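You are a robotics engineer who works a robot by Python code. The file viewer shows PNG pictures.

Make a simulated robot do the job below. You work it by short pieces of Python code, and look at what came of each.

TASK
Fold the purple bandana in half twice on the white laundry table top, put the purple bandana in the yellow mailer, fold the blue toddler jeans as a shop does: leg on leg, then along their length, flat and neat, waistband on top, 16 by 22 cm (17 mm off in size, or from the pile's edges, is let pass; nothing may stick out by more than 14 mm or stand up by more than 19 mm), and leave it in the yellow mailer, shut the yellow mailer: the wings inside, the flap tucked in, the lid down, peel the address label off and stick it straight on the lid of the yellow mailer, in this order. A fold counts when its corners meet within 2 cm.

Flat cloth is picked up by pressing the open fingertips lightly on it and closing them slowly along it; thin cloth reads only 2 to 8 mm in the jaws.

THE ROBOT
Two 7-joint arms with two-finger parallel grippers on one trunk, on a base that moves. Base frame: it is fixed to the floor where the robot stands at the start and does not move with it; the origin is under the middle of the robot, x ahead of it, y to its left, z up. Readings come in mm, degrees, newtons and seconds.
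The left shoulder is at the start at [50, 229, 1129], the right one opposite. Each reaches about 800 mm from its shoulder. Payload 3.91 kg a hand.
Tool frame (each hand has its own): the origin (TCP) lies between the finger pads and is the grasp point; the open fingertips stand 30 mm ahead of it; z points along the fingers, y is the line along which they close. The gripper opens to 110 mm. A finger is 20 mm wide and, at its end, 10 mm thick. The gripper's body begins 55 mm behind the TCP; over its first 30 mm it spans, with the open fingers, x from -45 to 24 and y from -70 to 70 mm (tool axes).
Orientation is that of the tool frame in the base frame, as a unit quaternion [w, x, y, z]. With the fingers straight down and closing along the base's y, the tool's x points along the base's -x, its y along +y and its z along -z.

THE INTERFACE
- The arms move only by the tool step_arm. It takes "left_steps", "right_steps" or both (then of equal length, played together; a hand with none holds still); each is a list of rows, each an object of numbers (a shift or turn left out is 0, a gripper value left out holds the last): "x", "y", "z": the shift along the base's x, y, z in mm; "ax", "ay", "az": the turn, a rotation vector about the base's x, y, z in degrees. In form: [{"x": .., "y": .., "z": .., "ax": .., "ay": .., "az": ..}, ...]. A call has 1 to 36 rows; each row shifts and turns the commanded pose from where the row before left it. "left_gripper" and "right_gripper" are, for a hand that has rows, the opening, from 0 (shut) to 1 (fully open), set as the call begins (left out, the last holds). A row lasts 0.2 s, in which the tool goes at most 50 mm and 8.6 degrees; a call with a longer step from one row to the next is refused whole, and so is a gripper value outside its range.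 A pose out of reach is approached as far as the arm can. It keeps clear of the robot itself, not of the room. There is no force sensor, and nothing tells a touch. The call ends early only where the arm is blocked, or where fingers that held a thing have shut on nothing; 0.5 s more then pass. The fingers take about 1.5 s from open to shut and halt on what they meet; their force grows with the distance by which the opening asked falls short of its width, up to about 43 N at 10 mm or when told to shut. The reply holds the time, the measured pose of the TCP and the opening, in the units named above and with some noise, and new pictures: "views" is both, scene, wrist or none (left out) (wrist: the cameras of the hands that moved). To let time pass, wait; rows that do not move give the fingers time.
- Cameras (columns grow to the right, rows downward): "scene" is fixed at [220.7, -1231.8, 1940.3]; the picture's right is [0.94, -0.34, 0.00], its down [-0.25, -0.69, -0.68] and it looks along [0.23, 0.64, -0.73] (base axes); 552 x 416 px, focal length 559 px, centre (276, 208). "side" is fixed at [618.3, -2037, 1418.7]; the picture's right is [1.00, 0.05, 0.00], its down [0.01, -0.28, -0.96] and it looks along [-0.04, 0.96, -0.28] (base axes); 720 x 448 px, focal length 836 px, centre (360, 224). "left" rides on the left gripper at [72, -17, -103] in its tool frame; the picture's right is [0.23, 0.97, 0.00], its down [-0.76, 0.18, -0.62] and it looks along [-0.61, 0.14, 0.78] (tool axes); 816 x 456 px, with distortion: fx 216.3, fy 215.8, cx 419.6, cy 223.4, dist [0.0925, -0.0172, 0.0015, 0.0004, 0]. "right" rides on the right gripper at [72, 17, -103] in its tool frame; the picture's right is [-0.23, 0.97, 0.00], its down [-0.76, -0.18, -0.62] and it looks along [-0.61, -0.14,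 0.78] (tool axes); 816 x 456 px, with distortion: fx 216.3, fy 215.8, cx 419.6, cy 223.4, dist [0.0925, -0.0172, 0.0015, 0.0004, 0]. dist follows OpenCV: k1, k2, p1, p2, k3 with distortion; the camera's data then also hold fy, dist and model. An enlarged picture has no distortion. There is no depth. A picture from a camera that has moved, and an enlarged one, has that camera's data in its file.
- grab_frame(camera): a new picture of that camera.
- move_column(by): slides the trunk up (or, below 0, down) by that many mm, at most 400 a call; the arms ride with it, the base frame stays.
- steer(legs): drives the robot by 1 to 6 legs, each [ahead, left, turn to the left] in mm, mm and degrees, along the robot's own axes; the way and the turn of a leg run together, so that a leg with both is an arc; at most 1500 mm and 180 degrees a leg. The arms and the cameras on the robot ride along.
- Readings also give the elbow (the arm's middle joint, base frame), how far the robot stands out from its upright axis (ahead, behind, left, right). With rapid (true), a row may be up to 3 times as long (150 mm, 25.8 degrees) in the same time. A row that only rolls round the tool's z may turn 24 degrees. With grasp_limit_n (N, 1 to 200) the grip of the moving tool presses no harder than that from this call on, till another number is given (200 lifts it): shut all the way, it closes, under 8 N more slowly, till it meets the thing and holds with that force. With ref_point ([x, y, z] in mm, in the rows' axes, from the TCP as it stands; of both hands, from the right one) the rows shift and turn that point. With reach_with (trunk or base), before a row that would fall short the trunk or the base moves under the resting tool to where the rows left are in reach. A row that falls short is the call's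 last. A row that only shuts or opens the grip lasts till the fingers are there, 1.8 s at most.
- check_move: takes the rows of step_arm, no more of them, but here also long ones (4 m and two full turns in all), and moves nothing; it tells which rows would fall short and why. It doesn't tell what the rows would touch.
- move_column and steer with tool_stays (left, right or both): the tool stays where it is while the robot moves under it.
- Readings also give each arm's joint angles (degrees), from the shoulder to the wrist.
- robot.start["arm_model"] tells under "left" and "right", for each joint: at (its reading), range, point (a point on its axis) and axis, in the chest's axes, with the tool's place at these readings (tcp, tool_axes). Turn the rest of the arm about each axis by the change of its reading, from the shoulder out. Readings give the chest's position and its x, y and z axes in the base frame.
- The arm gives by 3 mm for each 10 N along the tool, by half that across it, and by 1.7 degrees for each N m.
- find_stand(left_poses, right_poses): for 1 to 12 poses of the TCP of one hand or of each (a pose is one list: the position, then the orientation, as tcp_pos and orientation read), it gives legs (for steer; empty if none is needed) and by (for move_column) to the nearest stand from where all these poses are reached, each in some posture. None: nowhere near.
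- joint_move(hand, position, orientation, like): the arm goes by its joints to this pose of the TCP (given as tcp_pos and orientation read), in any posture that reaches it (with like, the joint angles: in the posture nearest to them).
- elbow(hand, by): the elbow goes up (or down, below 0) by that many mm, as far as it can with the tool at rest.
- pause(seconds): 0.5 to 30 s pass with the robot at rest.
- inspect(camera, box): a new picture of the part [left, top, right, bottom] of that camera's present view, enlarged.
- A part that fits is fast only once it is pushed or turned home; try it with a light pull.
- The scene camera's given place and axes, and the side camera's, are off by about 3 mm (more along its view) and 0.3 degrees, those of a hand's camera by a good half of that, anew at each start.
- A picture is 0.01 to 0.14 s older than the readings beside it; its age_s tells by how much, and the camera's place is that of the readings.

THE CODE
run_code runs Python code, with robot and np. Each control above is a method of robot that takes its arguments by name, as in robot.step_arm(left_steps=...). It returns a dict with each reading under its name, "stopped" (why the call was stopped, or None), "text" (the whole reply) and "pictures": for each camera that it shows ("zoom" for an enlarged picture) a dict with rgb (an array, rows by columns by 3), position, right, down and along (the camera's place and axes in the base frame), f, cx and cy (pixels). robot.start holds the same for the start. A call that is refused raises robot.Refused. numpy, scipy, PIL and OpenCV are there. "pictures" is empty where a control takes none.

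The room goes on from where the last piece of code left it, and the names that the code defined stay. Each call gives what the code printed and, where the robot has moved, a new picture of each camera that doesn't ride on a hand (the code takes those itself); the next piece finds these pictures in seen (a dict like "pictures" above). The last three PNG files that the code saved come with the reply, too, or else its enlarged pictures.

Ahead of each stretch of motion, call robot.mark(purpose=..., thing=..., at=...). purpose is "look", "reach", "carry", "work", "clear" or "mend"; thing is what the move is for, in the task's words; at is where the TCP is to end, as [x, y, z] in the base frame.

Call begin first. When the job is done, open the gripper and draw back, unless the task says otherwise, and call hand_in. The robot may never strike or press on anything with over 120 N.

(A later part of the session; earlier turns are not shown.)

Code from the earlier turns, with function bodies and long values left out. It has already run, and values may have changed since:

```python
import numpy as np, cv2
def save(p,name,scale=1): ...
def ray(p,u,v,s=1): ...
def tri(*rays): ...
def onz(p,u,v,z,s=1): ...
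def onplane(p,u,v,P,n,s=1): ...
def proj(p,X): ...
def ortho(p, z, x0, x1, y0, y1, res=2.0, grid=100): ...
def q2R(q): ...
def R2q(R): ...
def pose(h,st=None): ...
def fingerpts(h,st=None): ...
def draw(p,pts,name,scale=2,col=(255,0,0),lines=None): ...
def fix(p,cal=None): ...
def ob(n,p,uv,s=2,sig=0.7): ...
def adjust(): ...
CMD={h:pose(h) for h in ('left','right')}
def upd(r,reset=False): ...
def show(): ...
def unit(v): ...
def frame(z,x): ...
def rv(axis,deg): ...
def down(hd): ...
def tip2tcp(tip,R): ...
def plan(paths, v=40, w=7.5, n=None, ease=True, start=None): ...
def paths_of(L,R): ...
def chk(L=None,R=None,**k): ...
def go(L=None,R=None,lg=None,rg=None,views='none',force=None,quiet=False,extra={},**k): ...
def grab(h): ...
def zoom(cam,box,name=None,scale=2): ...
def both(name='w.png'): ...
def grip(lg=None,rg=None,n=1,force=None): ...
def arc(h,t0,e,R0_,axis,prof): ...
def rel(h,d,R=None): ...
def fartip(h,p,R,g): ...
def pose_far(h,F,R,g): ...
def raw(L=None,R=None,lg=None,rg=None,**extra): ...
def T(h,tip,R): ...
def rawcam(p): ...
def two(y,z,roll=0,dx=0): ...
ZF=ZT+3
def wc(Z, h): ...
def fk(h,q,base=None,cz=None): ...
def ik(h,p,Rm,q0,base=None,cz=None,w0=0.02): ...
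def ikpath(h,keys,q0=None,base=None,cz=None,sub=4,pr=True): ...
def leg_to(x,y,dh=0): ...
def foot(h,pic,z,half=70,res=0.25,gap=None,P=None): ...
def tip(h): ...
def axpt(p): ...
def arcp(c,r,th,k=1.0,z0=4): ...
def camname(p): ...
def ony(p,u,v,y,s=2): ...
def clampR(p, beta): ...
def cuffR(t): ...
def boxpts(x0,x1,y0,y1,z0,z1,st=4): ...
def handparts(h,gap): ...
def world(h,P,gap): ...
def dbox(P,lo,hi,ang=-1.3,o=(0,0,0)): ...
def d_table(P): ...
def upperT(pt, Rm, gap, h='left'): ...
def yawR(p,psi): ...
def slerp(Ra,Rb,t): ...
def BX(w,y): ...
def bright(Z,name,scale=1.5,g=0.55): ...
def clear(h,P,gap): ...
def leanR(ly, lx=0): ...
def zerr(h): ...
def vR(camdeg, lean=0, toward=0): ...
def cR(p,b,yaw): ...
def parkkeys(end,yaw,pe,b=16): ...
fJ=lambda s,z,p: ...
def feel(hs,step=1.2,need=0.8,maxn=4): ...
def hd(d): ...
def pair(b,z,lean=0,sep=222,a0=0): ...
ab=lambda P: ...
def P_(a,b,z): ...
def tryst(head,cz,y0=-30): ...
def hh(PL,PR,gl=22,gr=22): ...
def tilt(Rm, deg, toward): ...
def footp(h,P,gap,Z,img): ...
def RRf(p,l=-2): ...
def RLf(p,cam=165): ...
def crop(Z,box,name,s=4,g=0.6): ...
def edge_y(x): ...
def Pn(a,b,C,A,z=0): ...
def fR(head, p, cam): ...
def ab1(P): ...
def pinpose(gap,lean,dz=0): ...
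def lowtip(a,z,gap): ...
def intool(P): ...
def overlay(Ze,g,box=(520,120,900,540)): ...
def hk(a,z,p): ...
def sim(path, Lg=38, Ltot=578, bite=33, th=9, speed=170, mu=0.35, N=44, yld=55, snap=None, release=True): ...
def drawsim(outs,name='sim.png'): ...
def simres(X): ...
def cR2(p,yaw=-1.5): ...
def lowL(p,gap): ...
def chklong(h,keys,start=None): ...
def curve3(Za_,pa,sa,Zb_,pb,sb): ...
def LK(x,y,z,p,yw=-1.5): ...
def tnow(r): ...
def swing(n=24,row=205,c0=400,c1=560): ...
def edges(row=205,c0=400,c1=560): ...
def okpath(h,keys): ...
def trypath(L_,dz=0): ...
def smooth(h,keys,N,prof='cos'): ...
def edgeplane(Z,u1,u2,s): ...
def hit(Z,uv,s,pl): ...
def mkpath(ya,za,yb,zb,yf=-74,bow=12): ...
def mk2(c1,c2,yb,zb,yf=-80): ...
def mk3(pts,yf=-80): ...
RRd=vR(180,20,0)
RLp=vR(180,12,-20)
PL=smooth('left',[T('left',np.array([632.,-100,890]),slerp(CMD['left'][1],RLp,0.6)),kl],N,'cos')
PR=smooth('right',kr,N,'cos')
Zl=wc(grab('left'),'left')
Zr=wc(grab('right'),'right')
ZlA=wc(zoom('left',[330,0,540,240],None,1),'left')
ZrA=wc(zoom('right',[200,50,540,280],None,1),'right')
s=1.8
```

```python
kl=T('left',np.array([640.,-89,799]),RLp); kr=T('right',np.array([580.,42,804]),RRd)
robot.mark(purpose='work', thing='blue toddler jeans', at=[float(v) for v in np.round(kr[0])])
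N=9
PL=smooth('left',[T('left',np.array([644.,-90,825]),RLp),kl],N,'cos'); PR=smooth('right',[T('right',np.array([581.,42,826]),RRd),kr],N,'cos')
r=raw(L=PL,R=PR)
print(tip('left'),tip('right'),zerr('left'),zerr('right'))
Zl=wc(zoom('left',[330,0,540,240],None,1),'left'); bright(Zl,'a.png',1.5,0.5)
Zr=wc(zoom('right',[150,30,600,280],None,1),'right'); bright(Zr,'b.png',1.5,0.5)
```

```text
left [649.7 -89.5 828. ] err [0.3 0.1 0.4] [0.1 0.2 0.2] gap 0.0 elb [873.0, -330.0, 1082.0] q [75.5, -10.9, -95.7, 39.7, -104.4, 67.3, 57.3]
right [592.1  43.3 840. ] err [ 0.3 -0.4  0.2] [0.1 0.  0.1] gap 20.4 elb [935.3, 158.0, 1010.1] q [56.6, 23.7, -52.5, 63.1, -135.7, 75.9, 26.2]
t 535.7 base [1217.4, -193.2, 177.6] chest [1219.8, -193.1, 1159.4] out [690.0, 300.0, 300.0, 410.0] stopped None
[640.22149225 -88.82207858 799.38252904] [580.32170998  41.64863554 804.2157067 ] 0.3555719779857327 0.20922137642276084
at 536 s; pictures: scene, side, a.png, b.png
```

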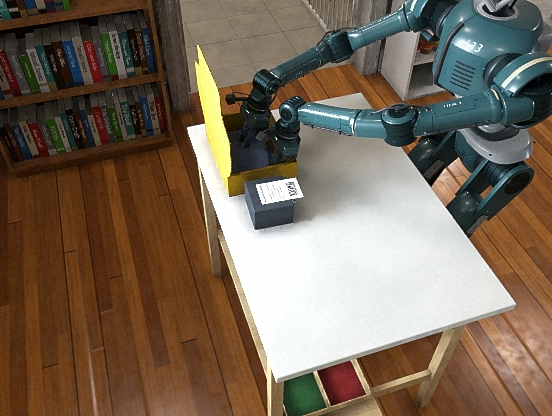

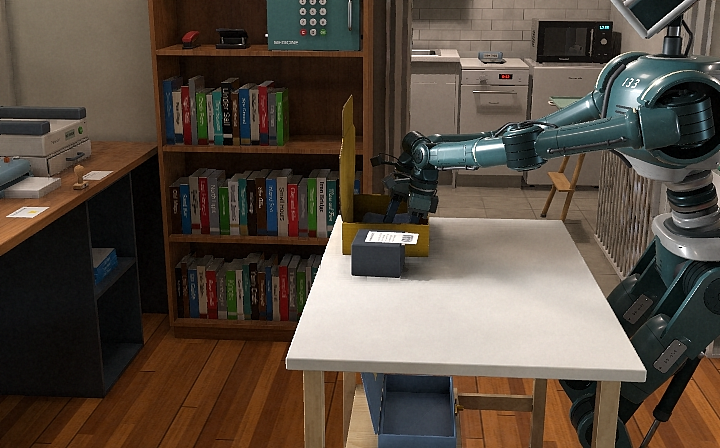

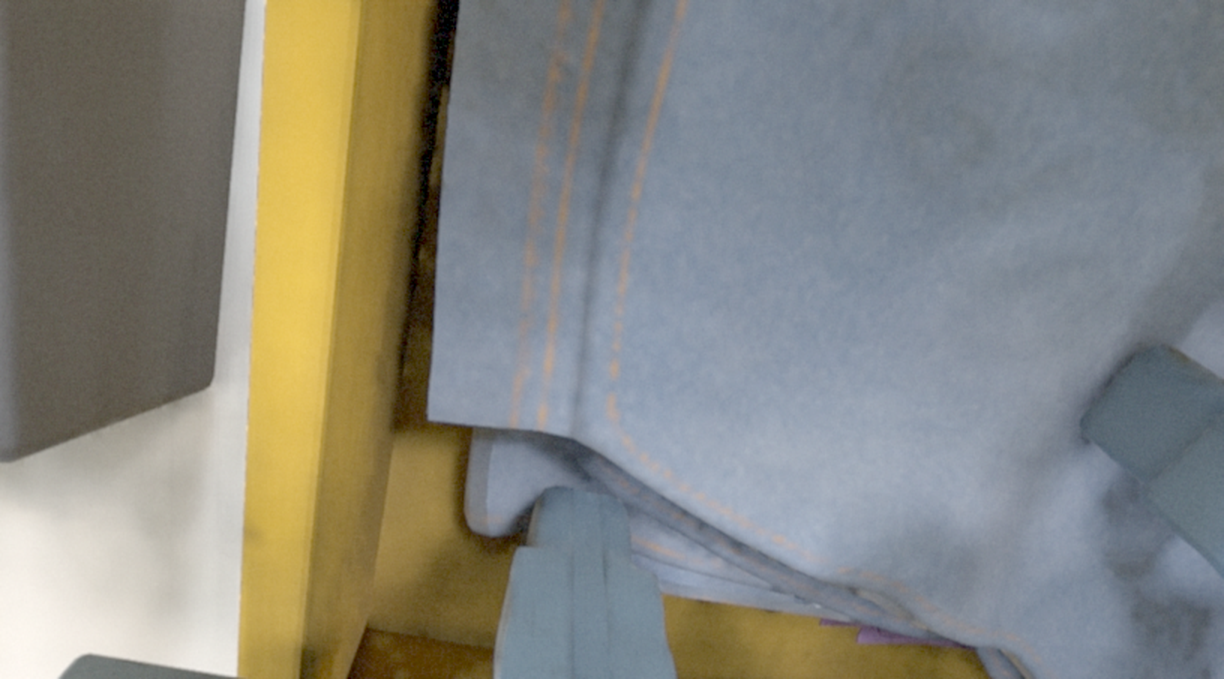

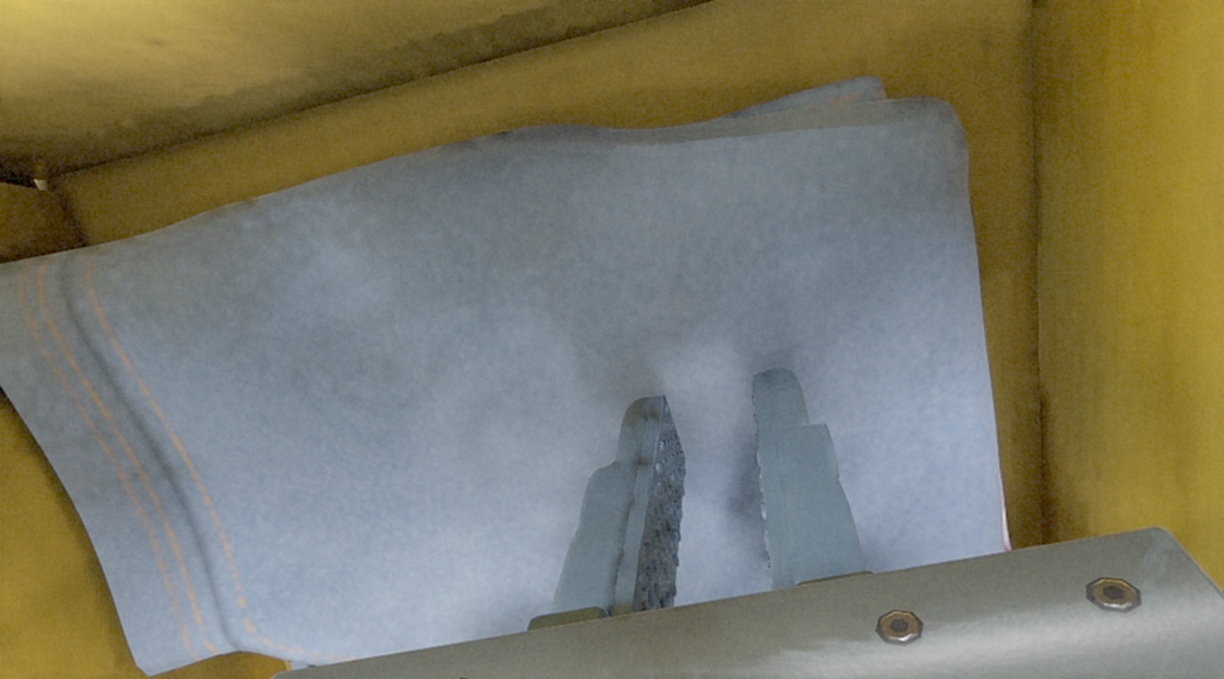

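```python
go(L=[rel('left',(0,0,-5))],R=[rel('right',(0,0,-4))],quiet=True)
print(tip('left').round(1),tip('right').round(1),zerr('left'),zerr('right'))
for i in range(3):
    e={h:zerr(h) for h in ('left','right')}
    nl=e['left']<2.0; nr=e['right']<1.0
    if not(nl or nr): break
    go(L=[rel('left',(0,0,-2.2))] if nl else None,R=[rel('right',(0,0,-1.8))] if nr else None,quiet=True)
    print(tip('left').round(1),tip('right').round(1),round(zerr('left'),2),round(zerr('right'),2))
Zl=wc(zoom('left',[330,0,540,240],None,1),'left'); bright(Zl,'a.png',1.5,0.5)
Zr=wc(zoom('right',[150,30,600,280],None,1),'right'); bright(Zr,'b.png',1.5,0.5)
```

```text
[640.7 -88.5 795. ] [580.3  41.5 800.6] 0.9555719779857554 0.6092213764227381
[640.4 -88.  793.3] [580.4  41.4 799.3] 1.46 1.11
[640.3 -88.1 791.7] [580.5  41.4 799.2] 2.06 1.01
at 538 s; pictures: scene, side, a.png, b.png
```

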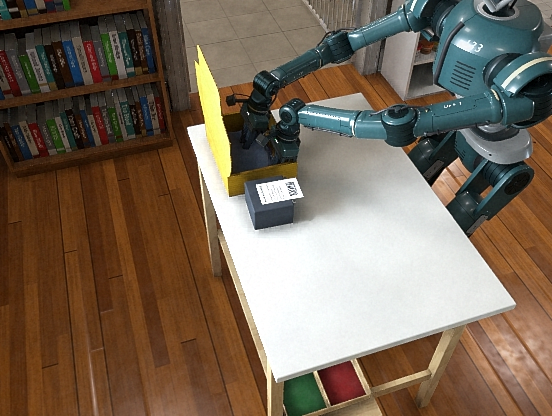

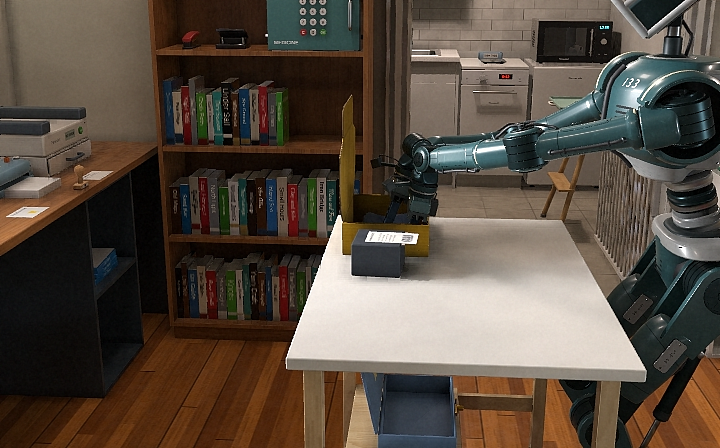

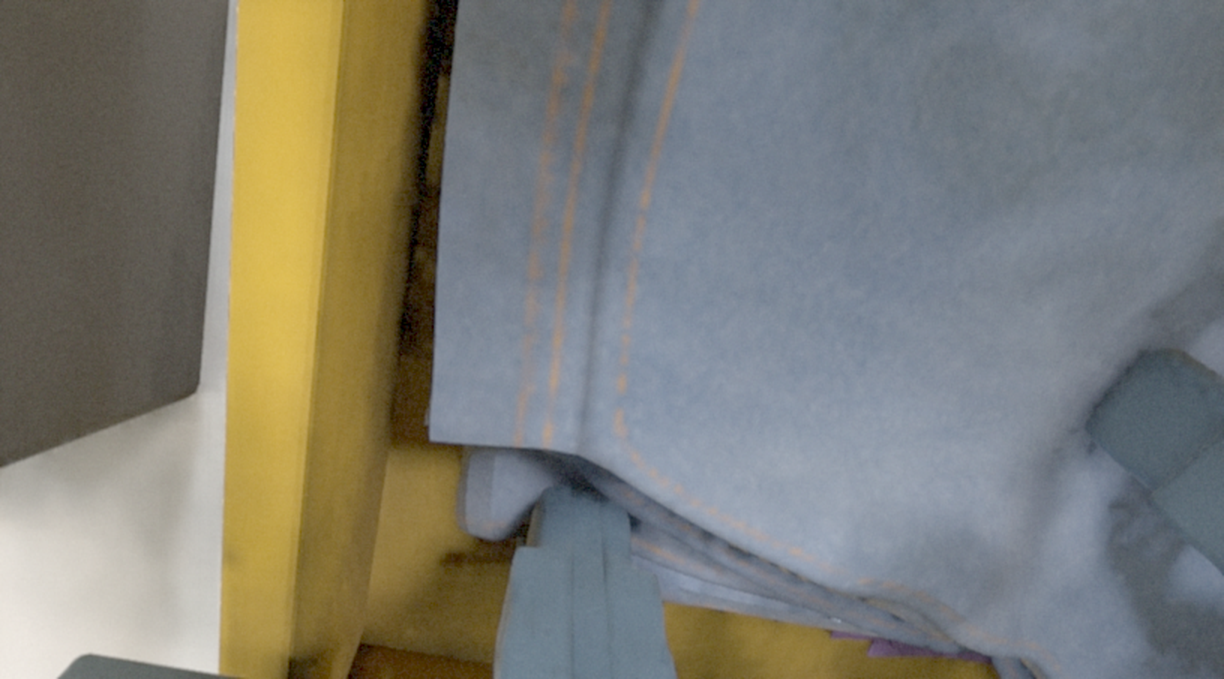

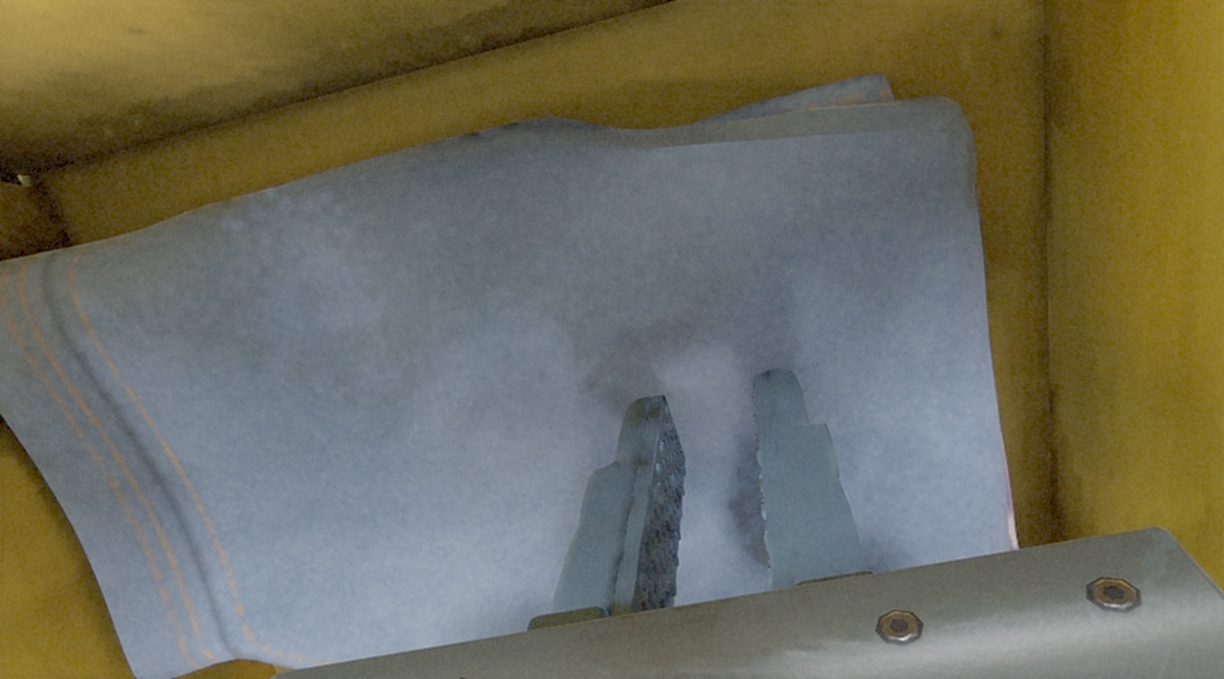

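```python
Zl0,Zr0=Zl,Zr
r=raw(R=smooth('right',[rel('right',(0,8,0))],4,'cos'))
print(tip('left').round(1),tip('right').round(1),round(zerr('left'),2),round(zerr('right'),2))
Zl=wc(zoom('left',[330,0,540,240],None,1),'left'); bright(Zl,'a.png',1.5,0.5)
Zr=wc(zoom('right',[150,30,600,280],None,1),'right'); bright(Zr,'b.png',1.5,0.5)
```

```text
left [649.9 -88.8 820.3] err [0.5 0.8 2.1] [0.3 0.2 0.1] gap 0.0 elb [876.0, -326.0, 1078.0] q [74.6, -11.6, -96.0, 38.1, -104.6, 66.3, 56.7]
right [592.8  49.4 835.1] err [ 1.  -2.3  1.1] [-0.2  0.1  0.2] gap 20.4 elb [937.0, 161.0, 1008.0] q [56.1, 24.3, -52.4, 62.6, -135.3, 74.8, 25.3]
t 538.6 base [1217.4, -193.2, 177.6] chest [1220.3, -193.2, 1159.4] out [690.0, 300.0, 300.0, 410.0] stopped None
[640.4 -88.  791.7] [581.   47.6 799.3] 2.06 1.11
at 539 s; pictures: scene, side, a.png, b.png
```

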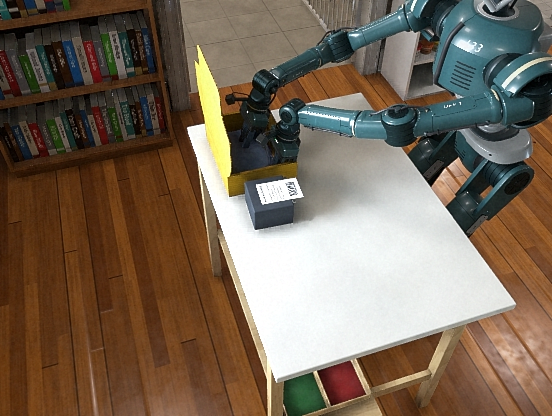

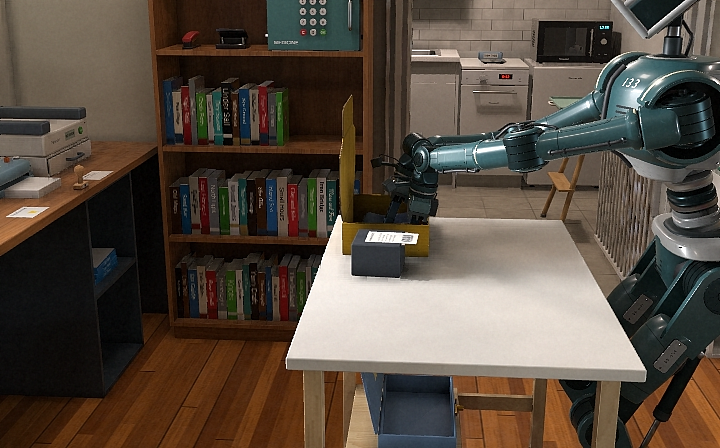

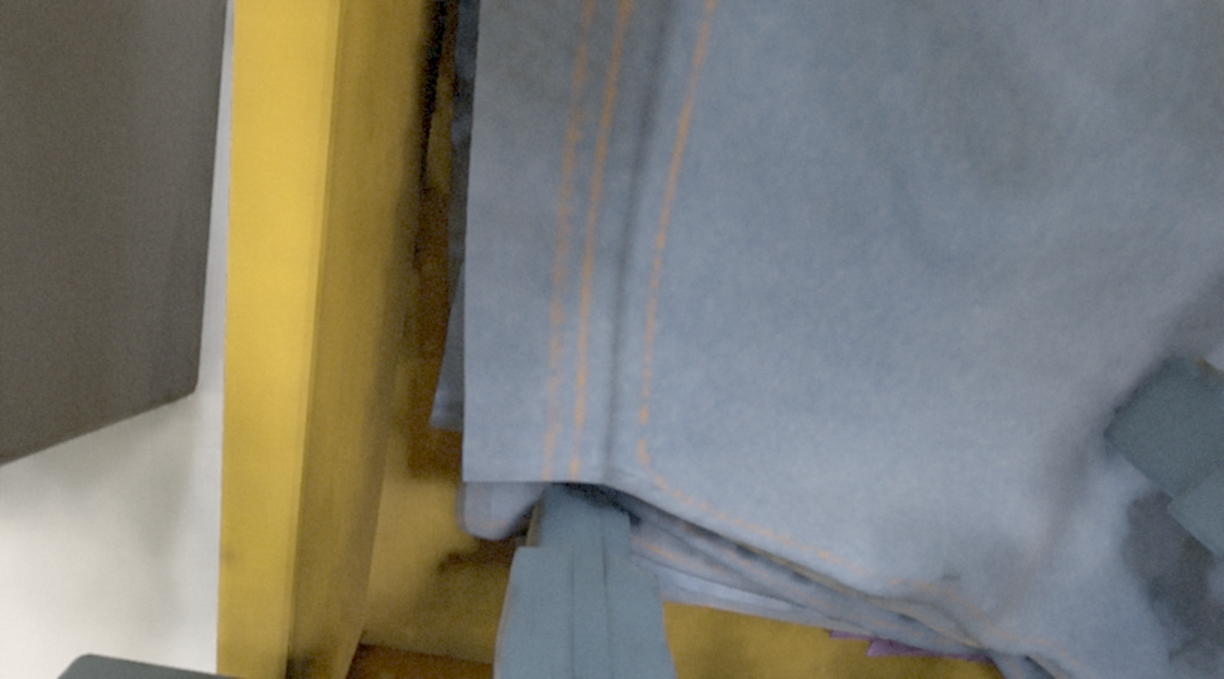

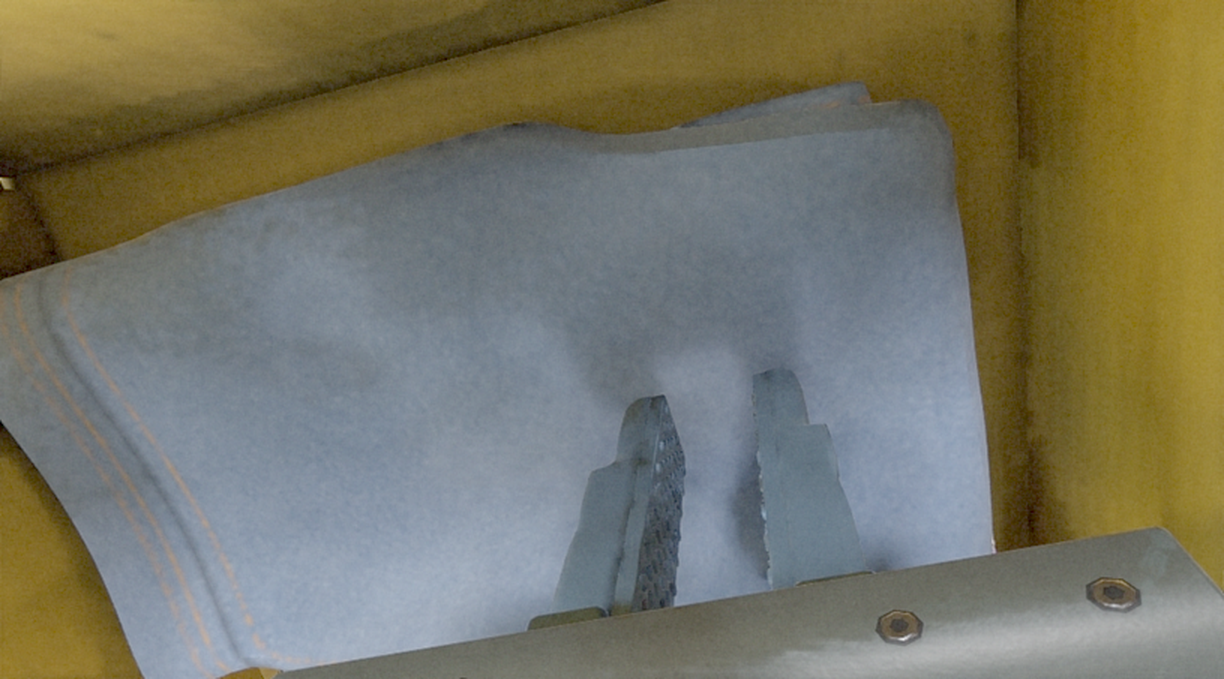

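```python
robot.mark(purpose='mend', thing='blue toddler jeans', at=[592,41,835])
r=raw(R=smooth('right',[rel('right',(-0.7,-10,0))],4,'cos'))
print(tip('left').round(1),tip('right').round(1),round(zerr('left'),2),round(zerr('right'),2))
Zl=wc(zoom('left',[330,0,540,240],None,1),'left'); bright(Zl,'a.png',1.5,0.5)
Zr=wc(zoom('right',[150,30,600,280],None,1),'right'); bright(Zr,'b.png',1.5,0.5)
for yc,gp,ln,hdg in [(-15,50,40,10),(-15,50,42,12),(-10,60,42,10),(-20,50,42,15),(-5,50,42,8),(-10,50,45,12)]:
    R_=vR(180+hdg,ln,hdg); c=np.array([519.,yc,788]); t=c+10*R_[:,0]
    k=T('right',t,R_); print((yc,gp,ln,hdg),t.round(0),clear('right',k,gp),hh(CMD['left'],k,0,gp))
```

```text
left [649.8 -88.9 820.2] err [0.4 0.7 2. ] [0.2 0.2 0.2] gap 0.0 elb [876.0, -326.0, 1078.0] q [74.6, -11.6, -96.0, 38.1, -104.6, 66.3, 56.7]
right [591.6  43.  834.9] err [0.5 1.3 0.9] [0.2 0.1 0.1] gap 20.1 elb [935.2, 155.9, 1009.1] q [56.5, 23.3, -52.8, 62.1, -136.0, 75.1, 26.1]
t 539.7 base [1217.4, -193.1, 177.6] chest [1220.4, -192.8, 1159.4] out [690.0, 300.0, 300.0, 410.0] stopped None
[640.3 -88.2 791.6] [579.8  41.4 799.1] 1.96 0.91
(-15, 50, 40, 10) [511. -16. 794.] {'wall-y': (64, 'rail'), 'wall+y': (71, 'rail'), 'front': (43, 'wrist'), 'lid': (6, 'f+'), 'disp': (107, 'rail')} (4, 'rail', 'wrist')
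(-15, 50, 42, 12) [512. -17. 795.] {'wall-y': (66, 'rail'), 'wall+y': (67, 'rail'), 'front': (37, 'wrist'), 'lid': (5, 'f+'), 'disp': (109, 'rail')} (1, 'rail', 'rail')
(-10, 60, 42, 10) [512. -11. 795.] {'wall-y': (69, 'rail'), 'wall+y': (65, 'rail'), 'front': (38, 'wrist'), 'lid': (5, 'f+'), 'disp': (112, 'rail')} (2, 'rail', 'rail')
(-20, 50, 42, 15) [512. -22. 795.] {'wall-y': (63, 'rail'), 'wall+y': (68, 'rail'), 'front': (37, 'wrist'), 'lid': (4, 'f+'), 'disp': (106, 'rail')} (0, 'rail', 'rail')
(-5, 50, 42, 8) [512.  -6. 795.] {'wall-y': (72, 'rail'), 'wall+y': (63, 'rail'), 'front': (38, 'wrist'), 'lid': (7, 'f+'), 'disp': (116, 'rail')} (3, 'rail', 'rail')
(-10, 50, 45, 12) [512. -11. 795.] {'wall-y': (71, 'rail'), 'wall+y': (60, 'rail'), 'front': (29, 'wrist'), 'lid': (6, 'f+'), 'disp': (114, 'rail')} (2, 'rail', 'rail')
at 540 s; pictures: scene, side, a.png, b.png
```

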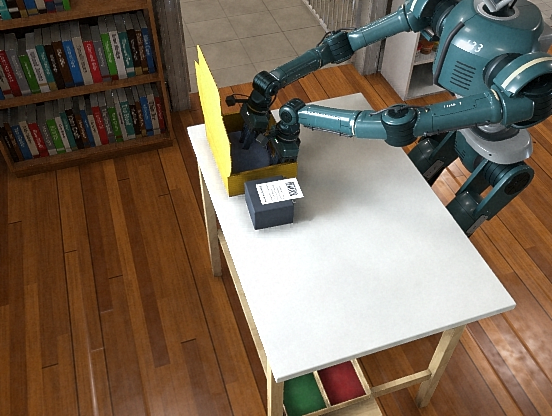

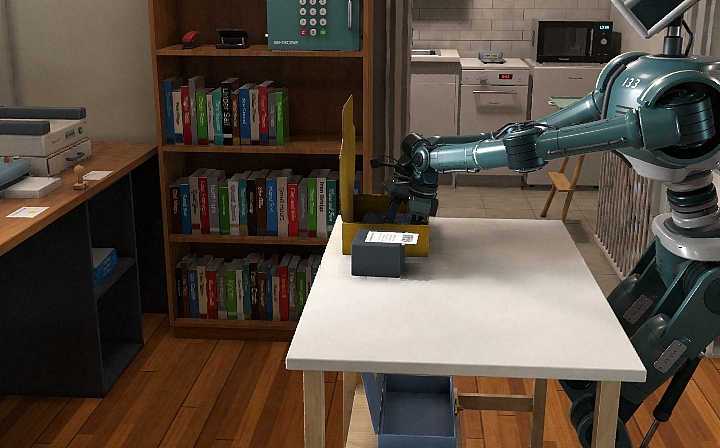

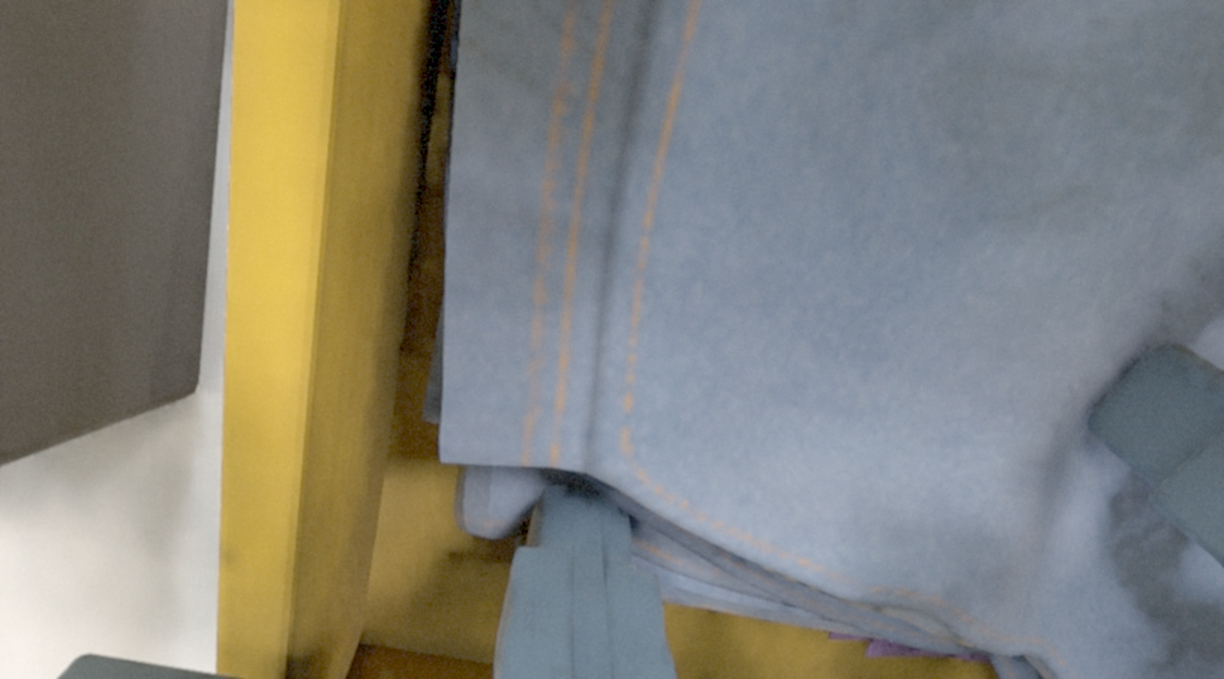

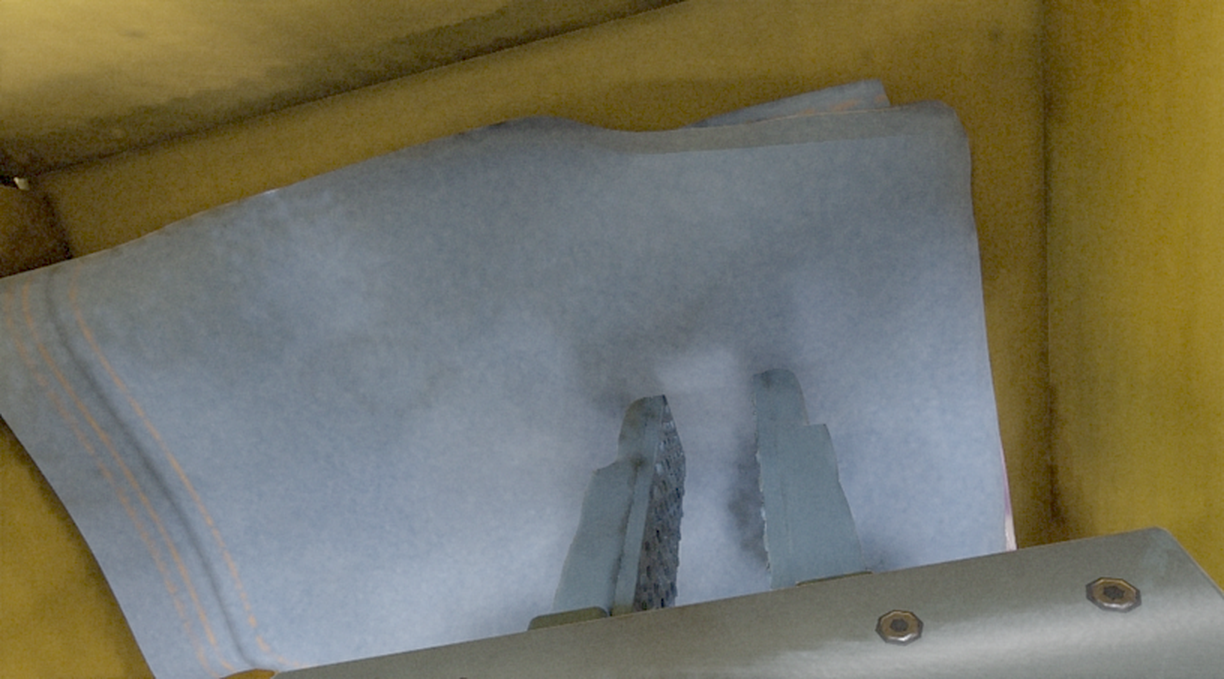

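```python
for yc,gp,ln,hdg,ch in [(5,50,38,10,10),(5,50,36,10,10),(0,50,36,14,14),(0,50,38,18,18),(-5,50,38,22,22),(8,60,36,10,10),(10,60,37,8,8),(0,50,35,20,20),(3,56,36,14,14)]:
    R_=vR(180+ch,ln,hdg); c=np.array([521.,yc,788]); t=c+10*R_[:,0]
    k=T('right',t,R_); W=world('right',k,gp)
    cs=[(c+s_*(gp/2+5)*R_[:,1]).round(0)[:2] for s_ in (-1,1)]
    print((yc,gp,ln,hdg),cs,'cam xmin',W['cam'][:,0].min().round(0),'f xmin',min(W['f+'][:,0].min(),W['f-'][:,0].min()).round(0),hh(CMD['left'],k,0,gp))
s=1.5
for uv in [(70,258),(270,190),(400,148),(530,117),(640,132),(700,125),(780,100),(870,80)]: print(uv,[onz(Zr,*uv,z,s).round(0) for z in (788,800)])
for uv in [(50,195),(300,120),(550,45)]: print('back wall foot',onz(Zr,*uv,ZF,s).round(0))
```

```text
(5, 50, 38, 10) [array([526., -25.]), array([516.,  35.])] cam xmin 503.0 f xmin 499.0 (10, 'rail', 'rail')
(5, 50, 36, 10) [array([526., -25.]), array([516.,  35.])] cam xmin 497.0 f xmin 499.0 (13, 'rail', 'rail')
(0, 50, 36, 14) [array([528., -29.]), array([514.,  29.])] cam xmin 495.0 f xmin 497.0 (13, 'rail', 'rail')
(0, 50, 38, 18) [array([530., -29.]), array([512.,  29.])] cam xmin 498.0 f xmin 495.0 (17, 'rail', 'rail')
(-5, 50, 38, 22) [array([532., -33.]), array([510.,  23.])] cam xmin 496.0 f xmin 493.0 (18, 'rail', 'rail')
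(8, 60, 36, 10) [array([527., -26.]), array([515.,  42.])] cam xmin 497.0 f xmin 498.0 (15, 'rail', 'rail')
(10, 60, 37, 8) [array([526., -25.]), array([516.,  45.])] cam xmin 501.0 f xmin 500.0 (13, 'rail', 'rail')
(0, 50, 35, 20) [array([531., -28.]), array([511.,  28.])] cam xmin 489.0 f xmin 494.0 (21, 'rail', 'rail')
(3, 56, 36, 14) [array([529., -29.]), array([513.,  35.])] cam xmin 495.0 f xmin 496.0 (15, 'rail', 'rail')
(70, 258) [array([ 504., -117.,  788.]), array([ 508., -104.,  800.])]
(270, 190) [array([502., -56., 788.]), array([506., -48., 800.])]
(400, 148) [array([501., -20., 788.]), array([505., -14., 800.])]
(530, 117) [array([502.,  13., 788.]), array([506.,  16., 800.])]
(640, 132) [array([512.,  37., 788.]), array([515.,  39., 800.])]
(700, 125) [array([513.,  51., 788.]), array([516.,  52., 800.])]
(780, 100) [array([513.,  70., 788.]), array([516.,  69., 800.])]
(870, 80) [array([514.,  90., 788.]), array([517.,  88., 800.])]
back wall foot [ 487. -122.  781.]
back wall foot [487. -46. 781.]
back wall foot [487.  20. 781.]
at 540 s; pictures: none, as the robot has not moved
```

```python
RS=vR(180+13,38,13); cS=np.array([520.,1,787]); tS=cS+10*RS[:,0]
k1=T('right',np.array([578.,42,826]),RRd); k2=T('right',np.array([535.,18,832]),slerp(RRd,RS,0.8)); k3=T('right',tS+np.array([1,0,26]),RS); k4=T('right',tS+np.array([0,0,2]),RS)
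PR=smooth('right',[k1,k2,k3,k4],16,'cos')
print(tS, okpath('right',[k1,k2,k3,k4])[:100])
print([hh(CMD['left'],b,0,44)[0] for b in PR], [clear('right',b,44)['lid'][0] for b in PR], min(min(v[0] for kk,v in clear('right',b,44).items() if kk!='lid') for b in PR))
```

```text
[ 5.12321859e+02 -7.72638499e-01  7.93156615e+02] every row is in reach
[24, 24, 24, 26, 27, 28, 27, 25, 23, 19, 15, 14, 12, 11, 11, 11] [35, 35, 35, 35, 34, 35, 33, 28, 23, 14, 7, 6, 6, 5, 5, 5] 28
at 540 s; pictures: scene, side
```

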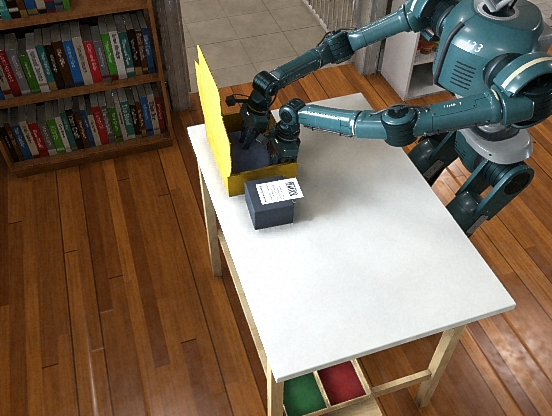

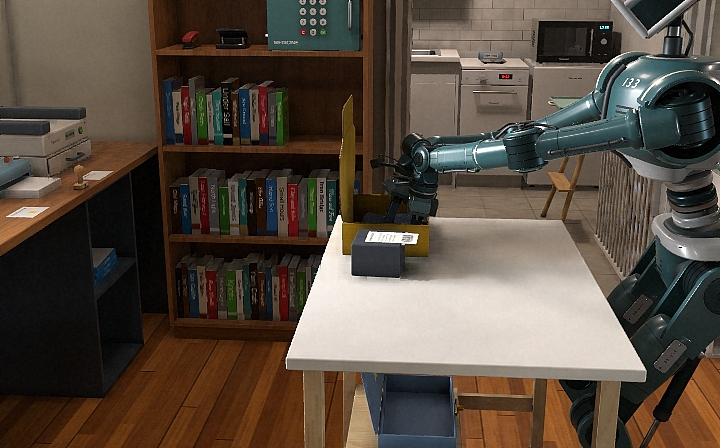

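```python
robot.mark(purpose='work', thing='blue toddler jeans', at=[float(v) for v in np.round(k4[0])])
r=raw(R=[T('right',np.array([579.5,41,808]),RRd),T('right',np.array([577.,41,826]),RRd)])
PR=smooth('right',[k2,k3,T('right',tS+np.array([0,0,4]),RS)],12,'cos')
r=raw(R=PR,rg=44)
print(tip('left').round(1),tip('right').round(1),round(zerr('left'),2),round(zerr('right'),2))
Zl=wc(zoom('left',[300,0,560,260],None,1),'left'); bright(Zl,'a.png',1.5,0.5)
Zr=wc(zoom('right',[150,60,650,300],None,1),'right'); bright(Zr,'b.png',1.5,0.5)
Zd=zoom('side',[330,150,440,232],None,1); bright(Zd,'c.png',1.6,0.55)
```

```text
left [649.7 -88.9 820.2] err [0.3 0.7 2. ] [0.2 0.2 0.2] gap 0.0 elb [876.0, -326.0, 1078.0] q [74.6, -11.6, -96.0, 38.1, -104.6, 66.3, 56.7]
right [589.3  41.5 861. ] err [ 0.5 -1.2 -0.8] [0.1 0.  0.1] gap 20.4 elb [929.9, 159.0, 1019.1] q [58.6, 23.8, -52.4, 63.8, -134.8, 78.2, 26.4]
t 541.3 base [1217.4, -193.2, 177.6] chest [1220.1, -193.0, 1159.4] out [700.0, 300.0, 300.0, 410.0] stopped None
left [649.8 -88.8 820.2] err [0.4 0.8 2. ] [0.2 0.2 0.2] gap 0.0 elb [876.0, -326.0, 1078.0] q [74.6, -11.6, -96.0, 38.1, -104.6, 66.3, 56.7]
right [532.    4.1 828.4] err [ 0.2 -1.   0. ] [ 0.3  0.2 -0. ] gap 44.5 elb [928.1, 131.1, 1002.0] q [55.9, 18.4, -53.6, 53.2, -137.4, 50.3, 12.5]
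t 544.3 base [1217.4, -193.2, 177.6] chest [1220.2, -193.0, 1159.4] out [730.0, 300.0, 300.0, 380.0] stopped None
[640.3 -88.1 791.6] [512.4  -1.6 797.2] 1.96 0.0
at 544 s; pictures: scene, side, a.png, b.png, c.png
```

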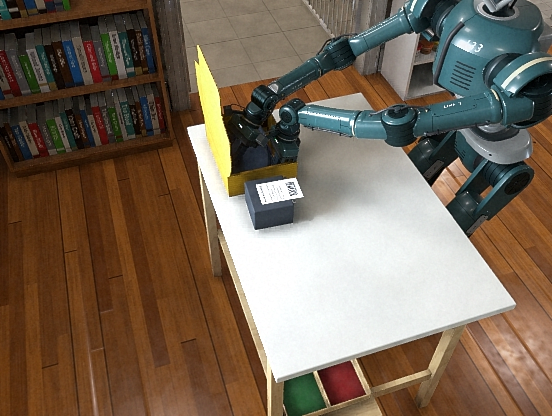

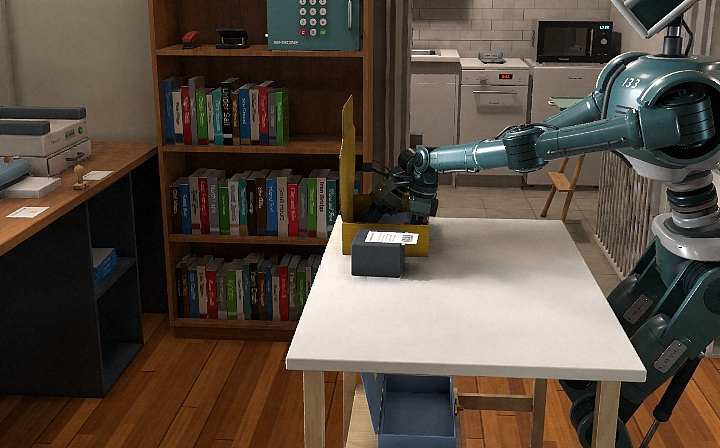

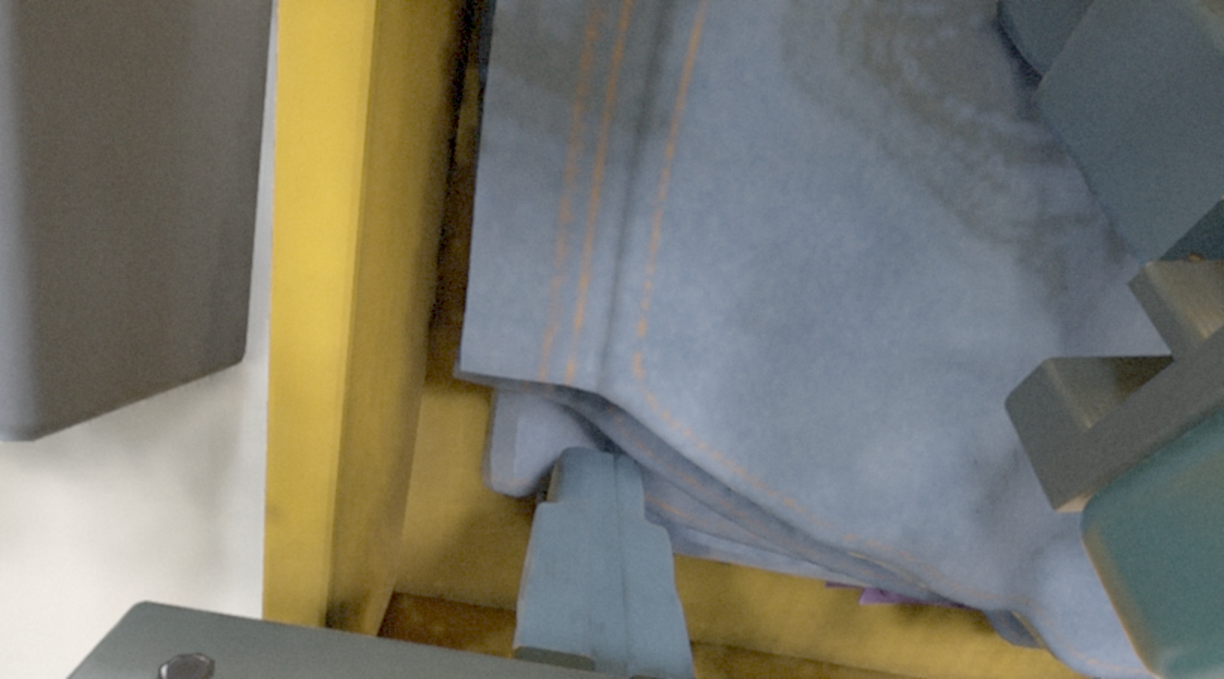

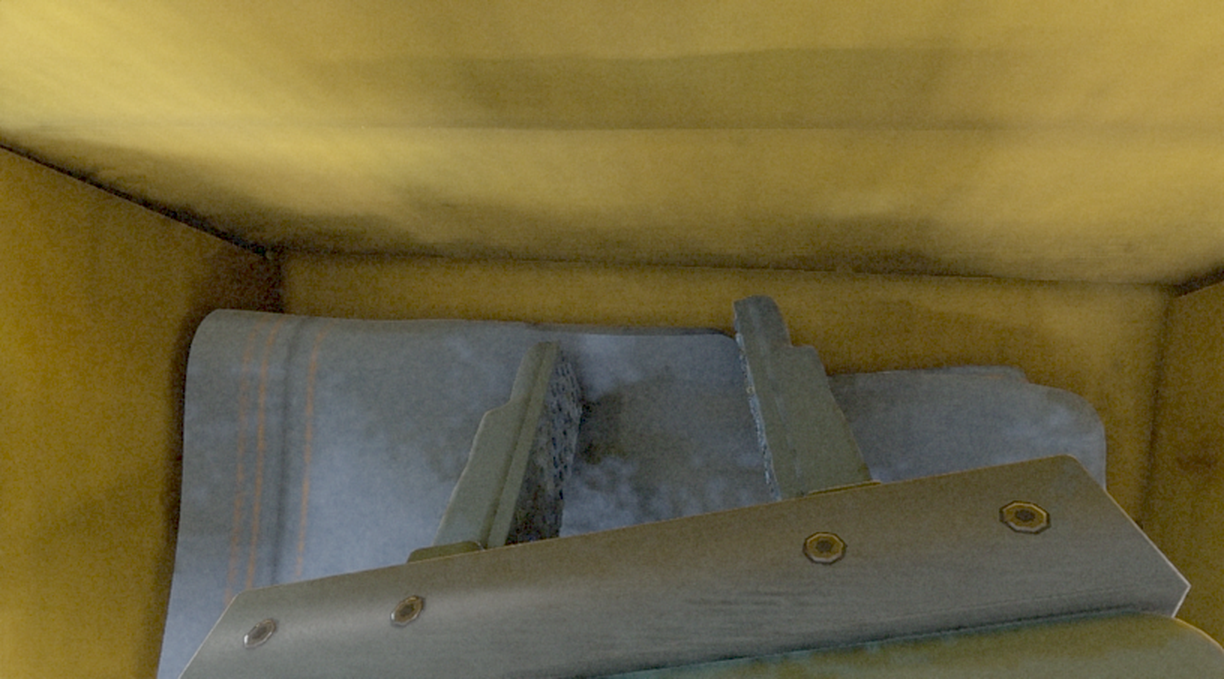

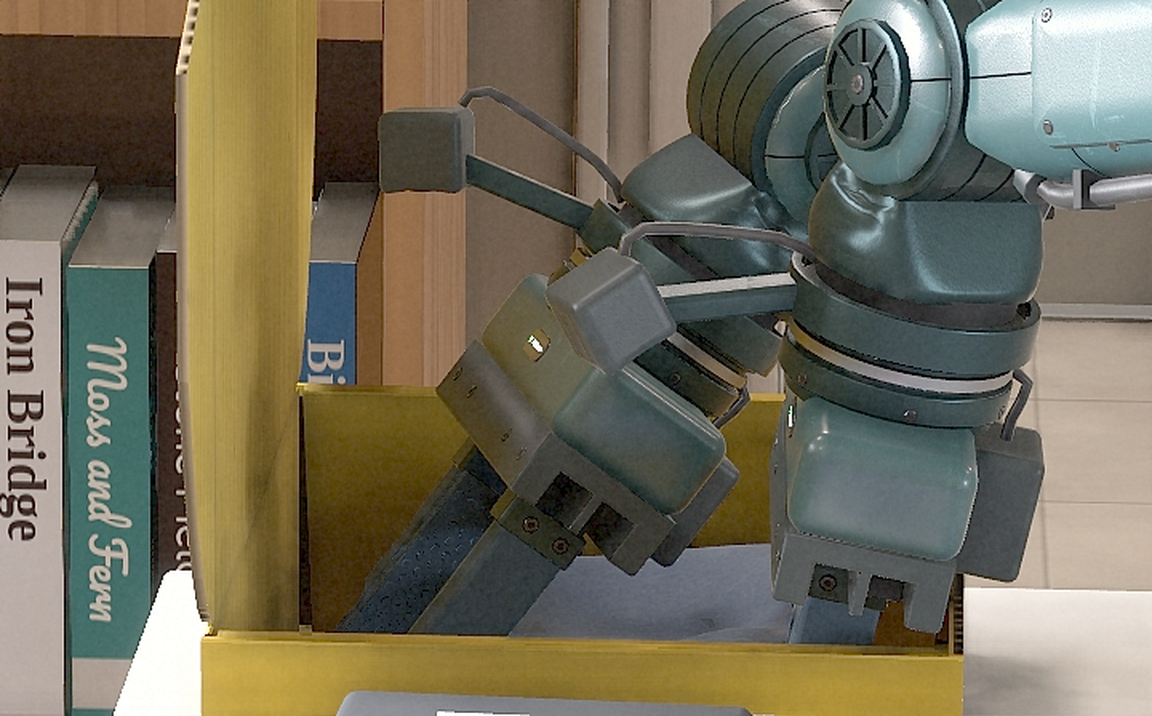

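```python
go(R=[rel('right',(1,0,-4))],quiet=True)
print(tip('right').round(1),round(zerr('right'),2))
for i in range(3):
    if zerr('right')>1.1: break
    go(R=[rel('right',(0,0,-2))],quiet=True); print(tip('right').round(1),round(zerr('right'),2))
Zl0=wc(zoom('left',[300,0,560,260],None,1),'left'); Zr0=wc(zoom('right',[150,60,650,300],None,1),'right'); bright(Zr0,'c.png',1.5,0.5)
r=raw(R=smooth('right',[rel('right',(0,8,0))],4,'cos'))
print(tip('left').round(1),tip('right').round(1),round(zerr('left'),2),round(zerr('right'),2))
Zl=wc(zoom('left',[300,0,560,260],None,1),'left'); bright(Zl,'a.png',1.5,0.5)
Zr=wc(zoom('right',[150,60,650,300],None,1),'right'); bright(Zr,'b.png',1.5,0.5)
```

```text
[512.8  -1.6 794.2] 1.0
[512.8  -1.7 793.6] 2.3
left [649.9 -88.9 820.3] err [0.5 0.7 2.1] [0.2 0.2 0.2] gap 0.0 elb [876.0, -326.0, 1078.0] q [74.6, -11.6, -96.0, 38.1, -104.6, 66.3, 56.7]
right [532.5  10.5 824.2] err [-0.3 -2.6  1.8] [-0.2  0.1  0.3] gap 43.5 elb [929.9, 133.0, 1000.9] q [55.6, 18.9, -53.3, 52.6, -136.0, 49.6, 10.9]
t 546.5 base [1217.4, -193.2, 177.6] chest [1220.3, -193.2, 1159.4] out [730.0, 300.0, 300.0, 380.0] stopped None
[640.4 -88.2 791.7] [513.    4.5 793. ] 2.06 1.8
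at 547 s; pictures: scene, side, c.png, a.png, b.png
```

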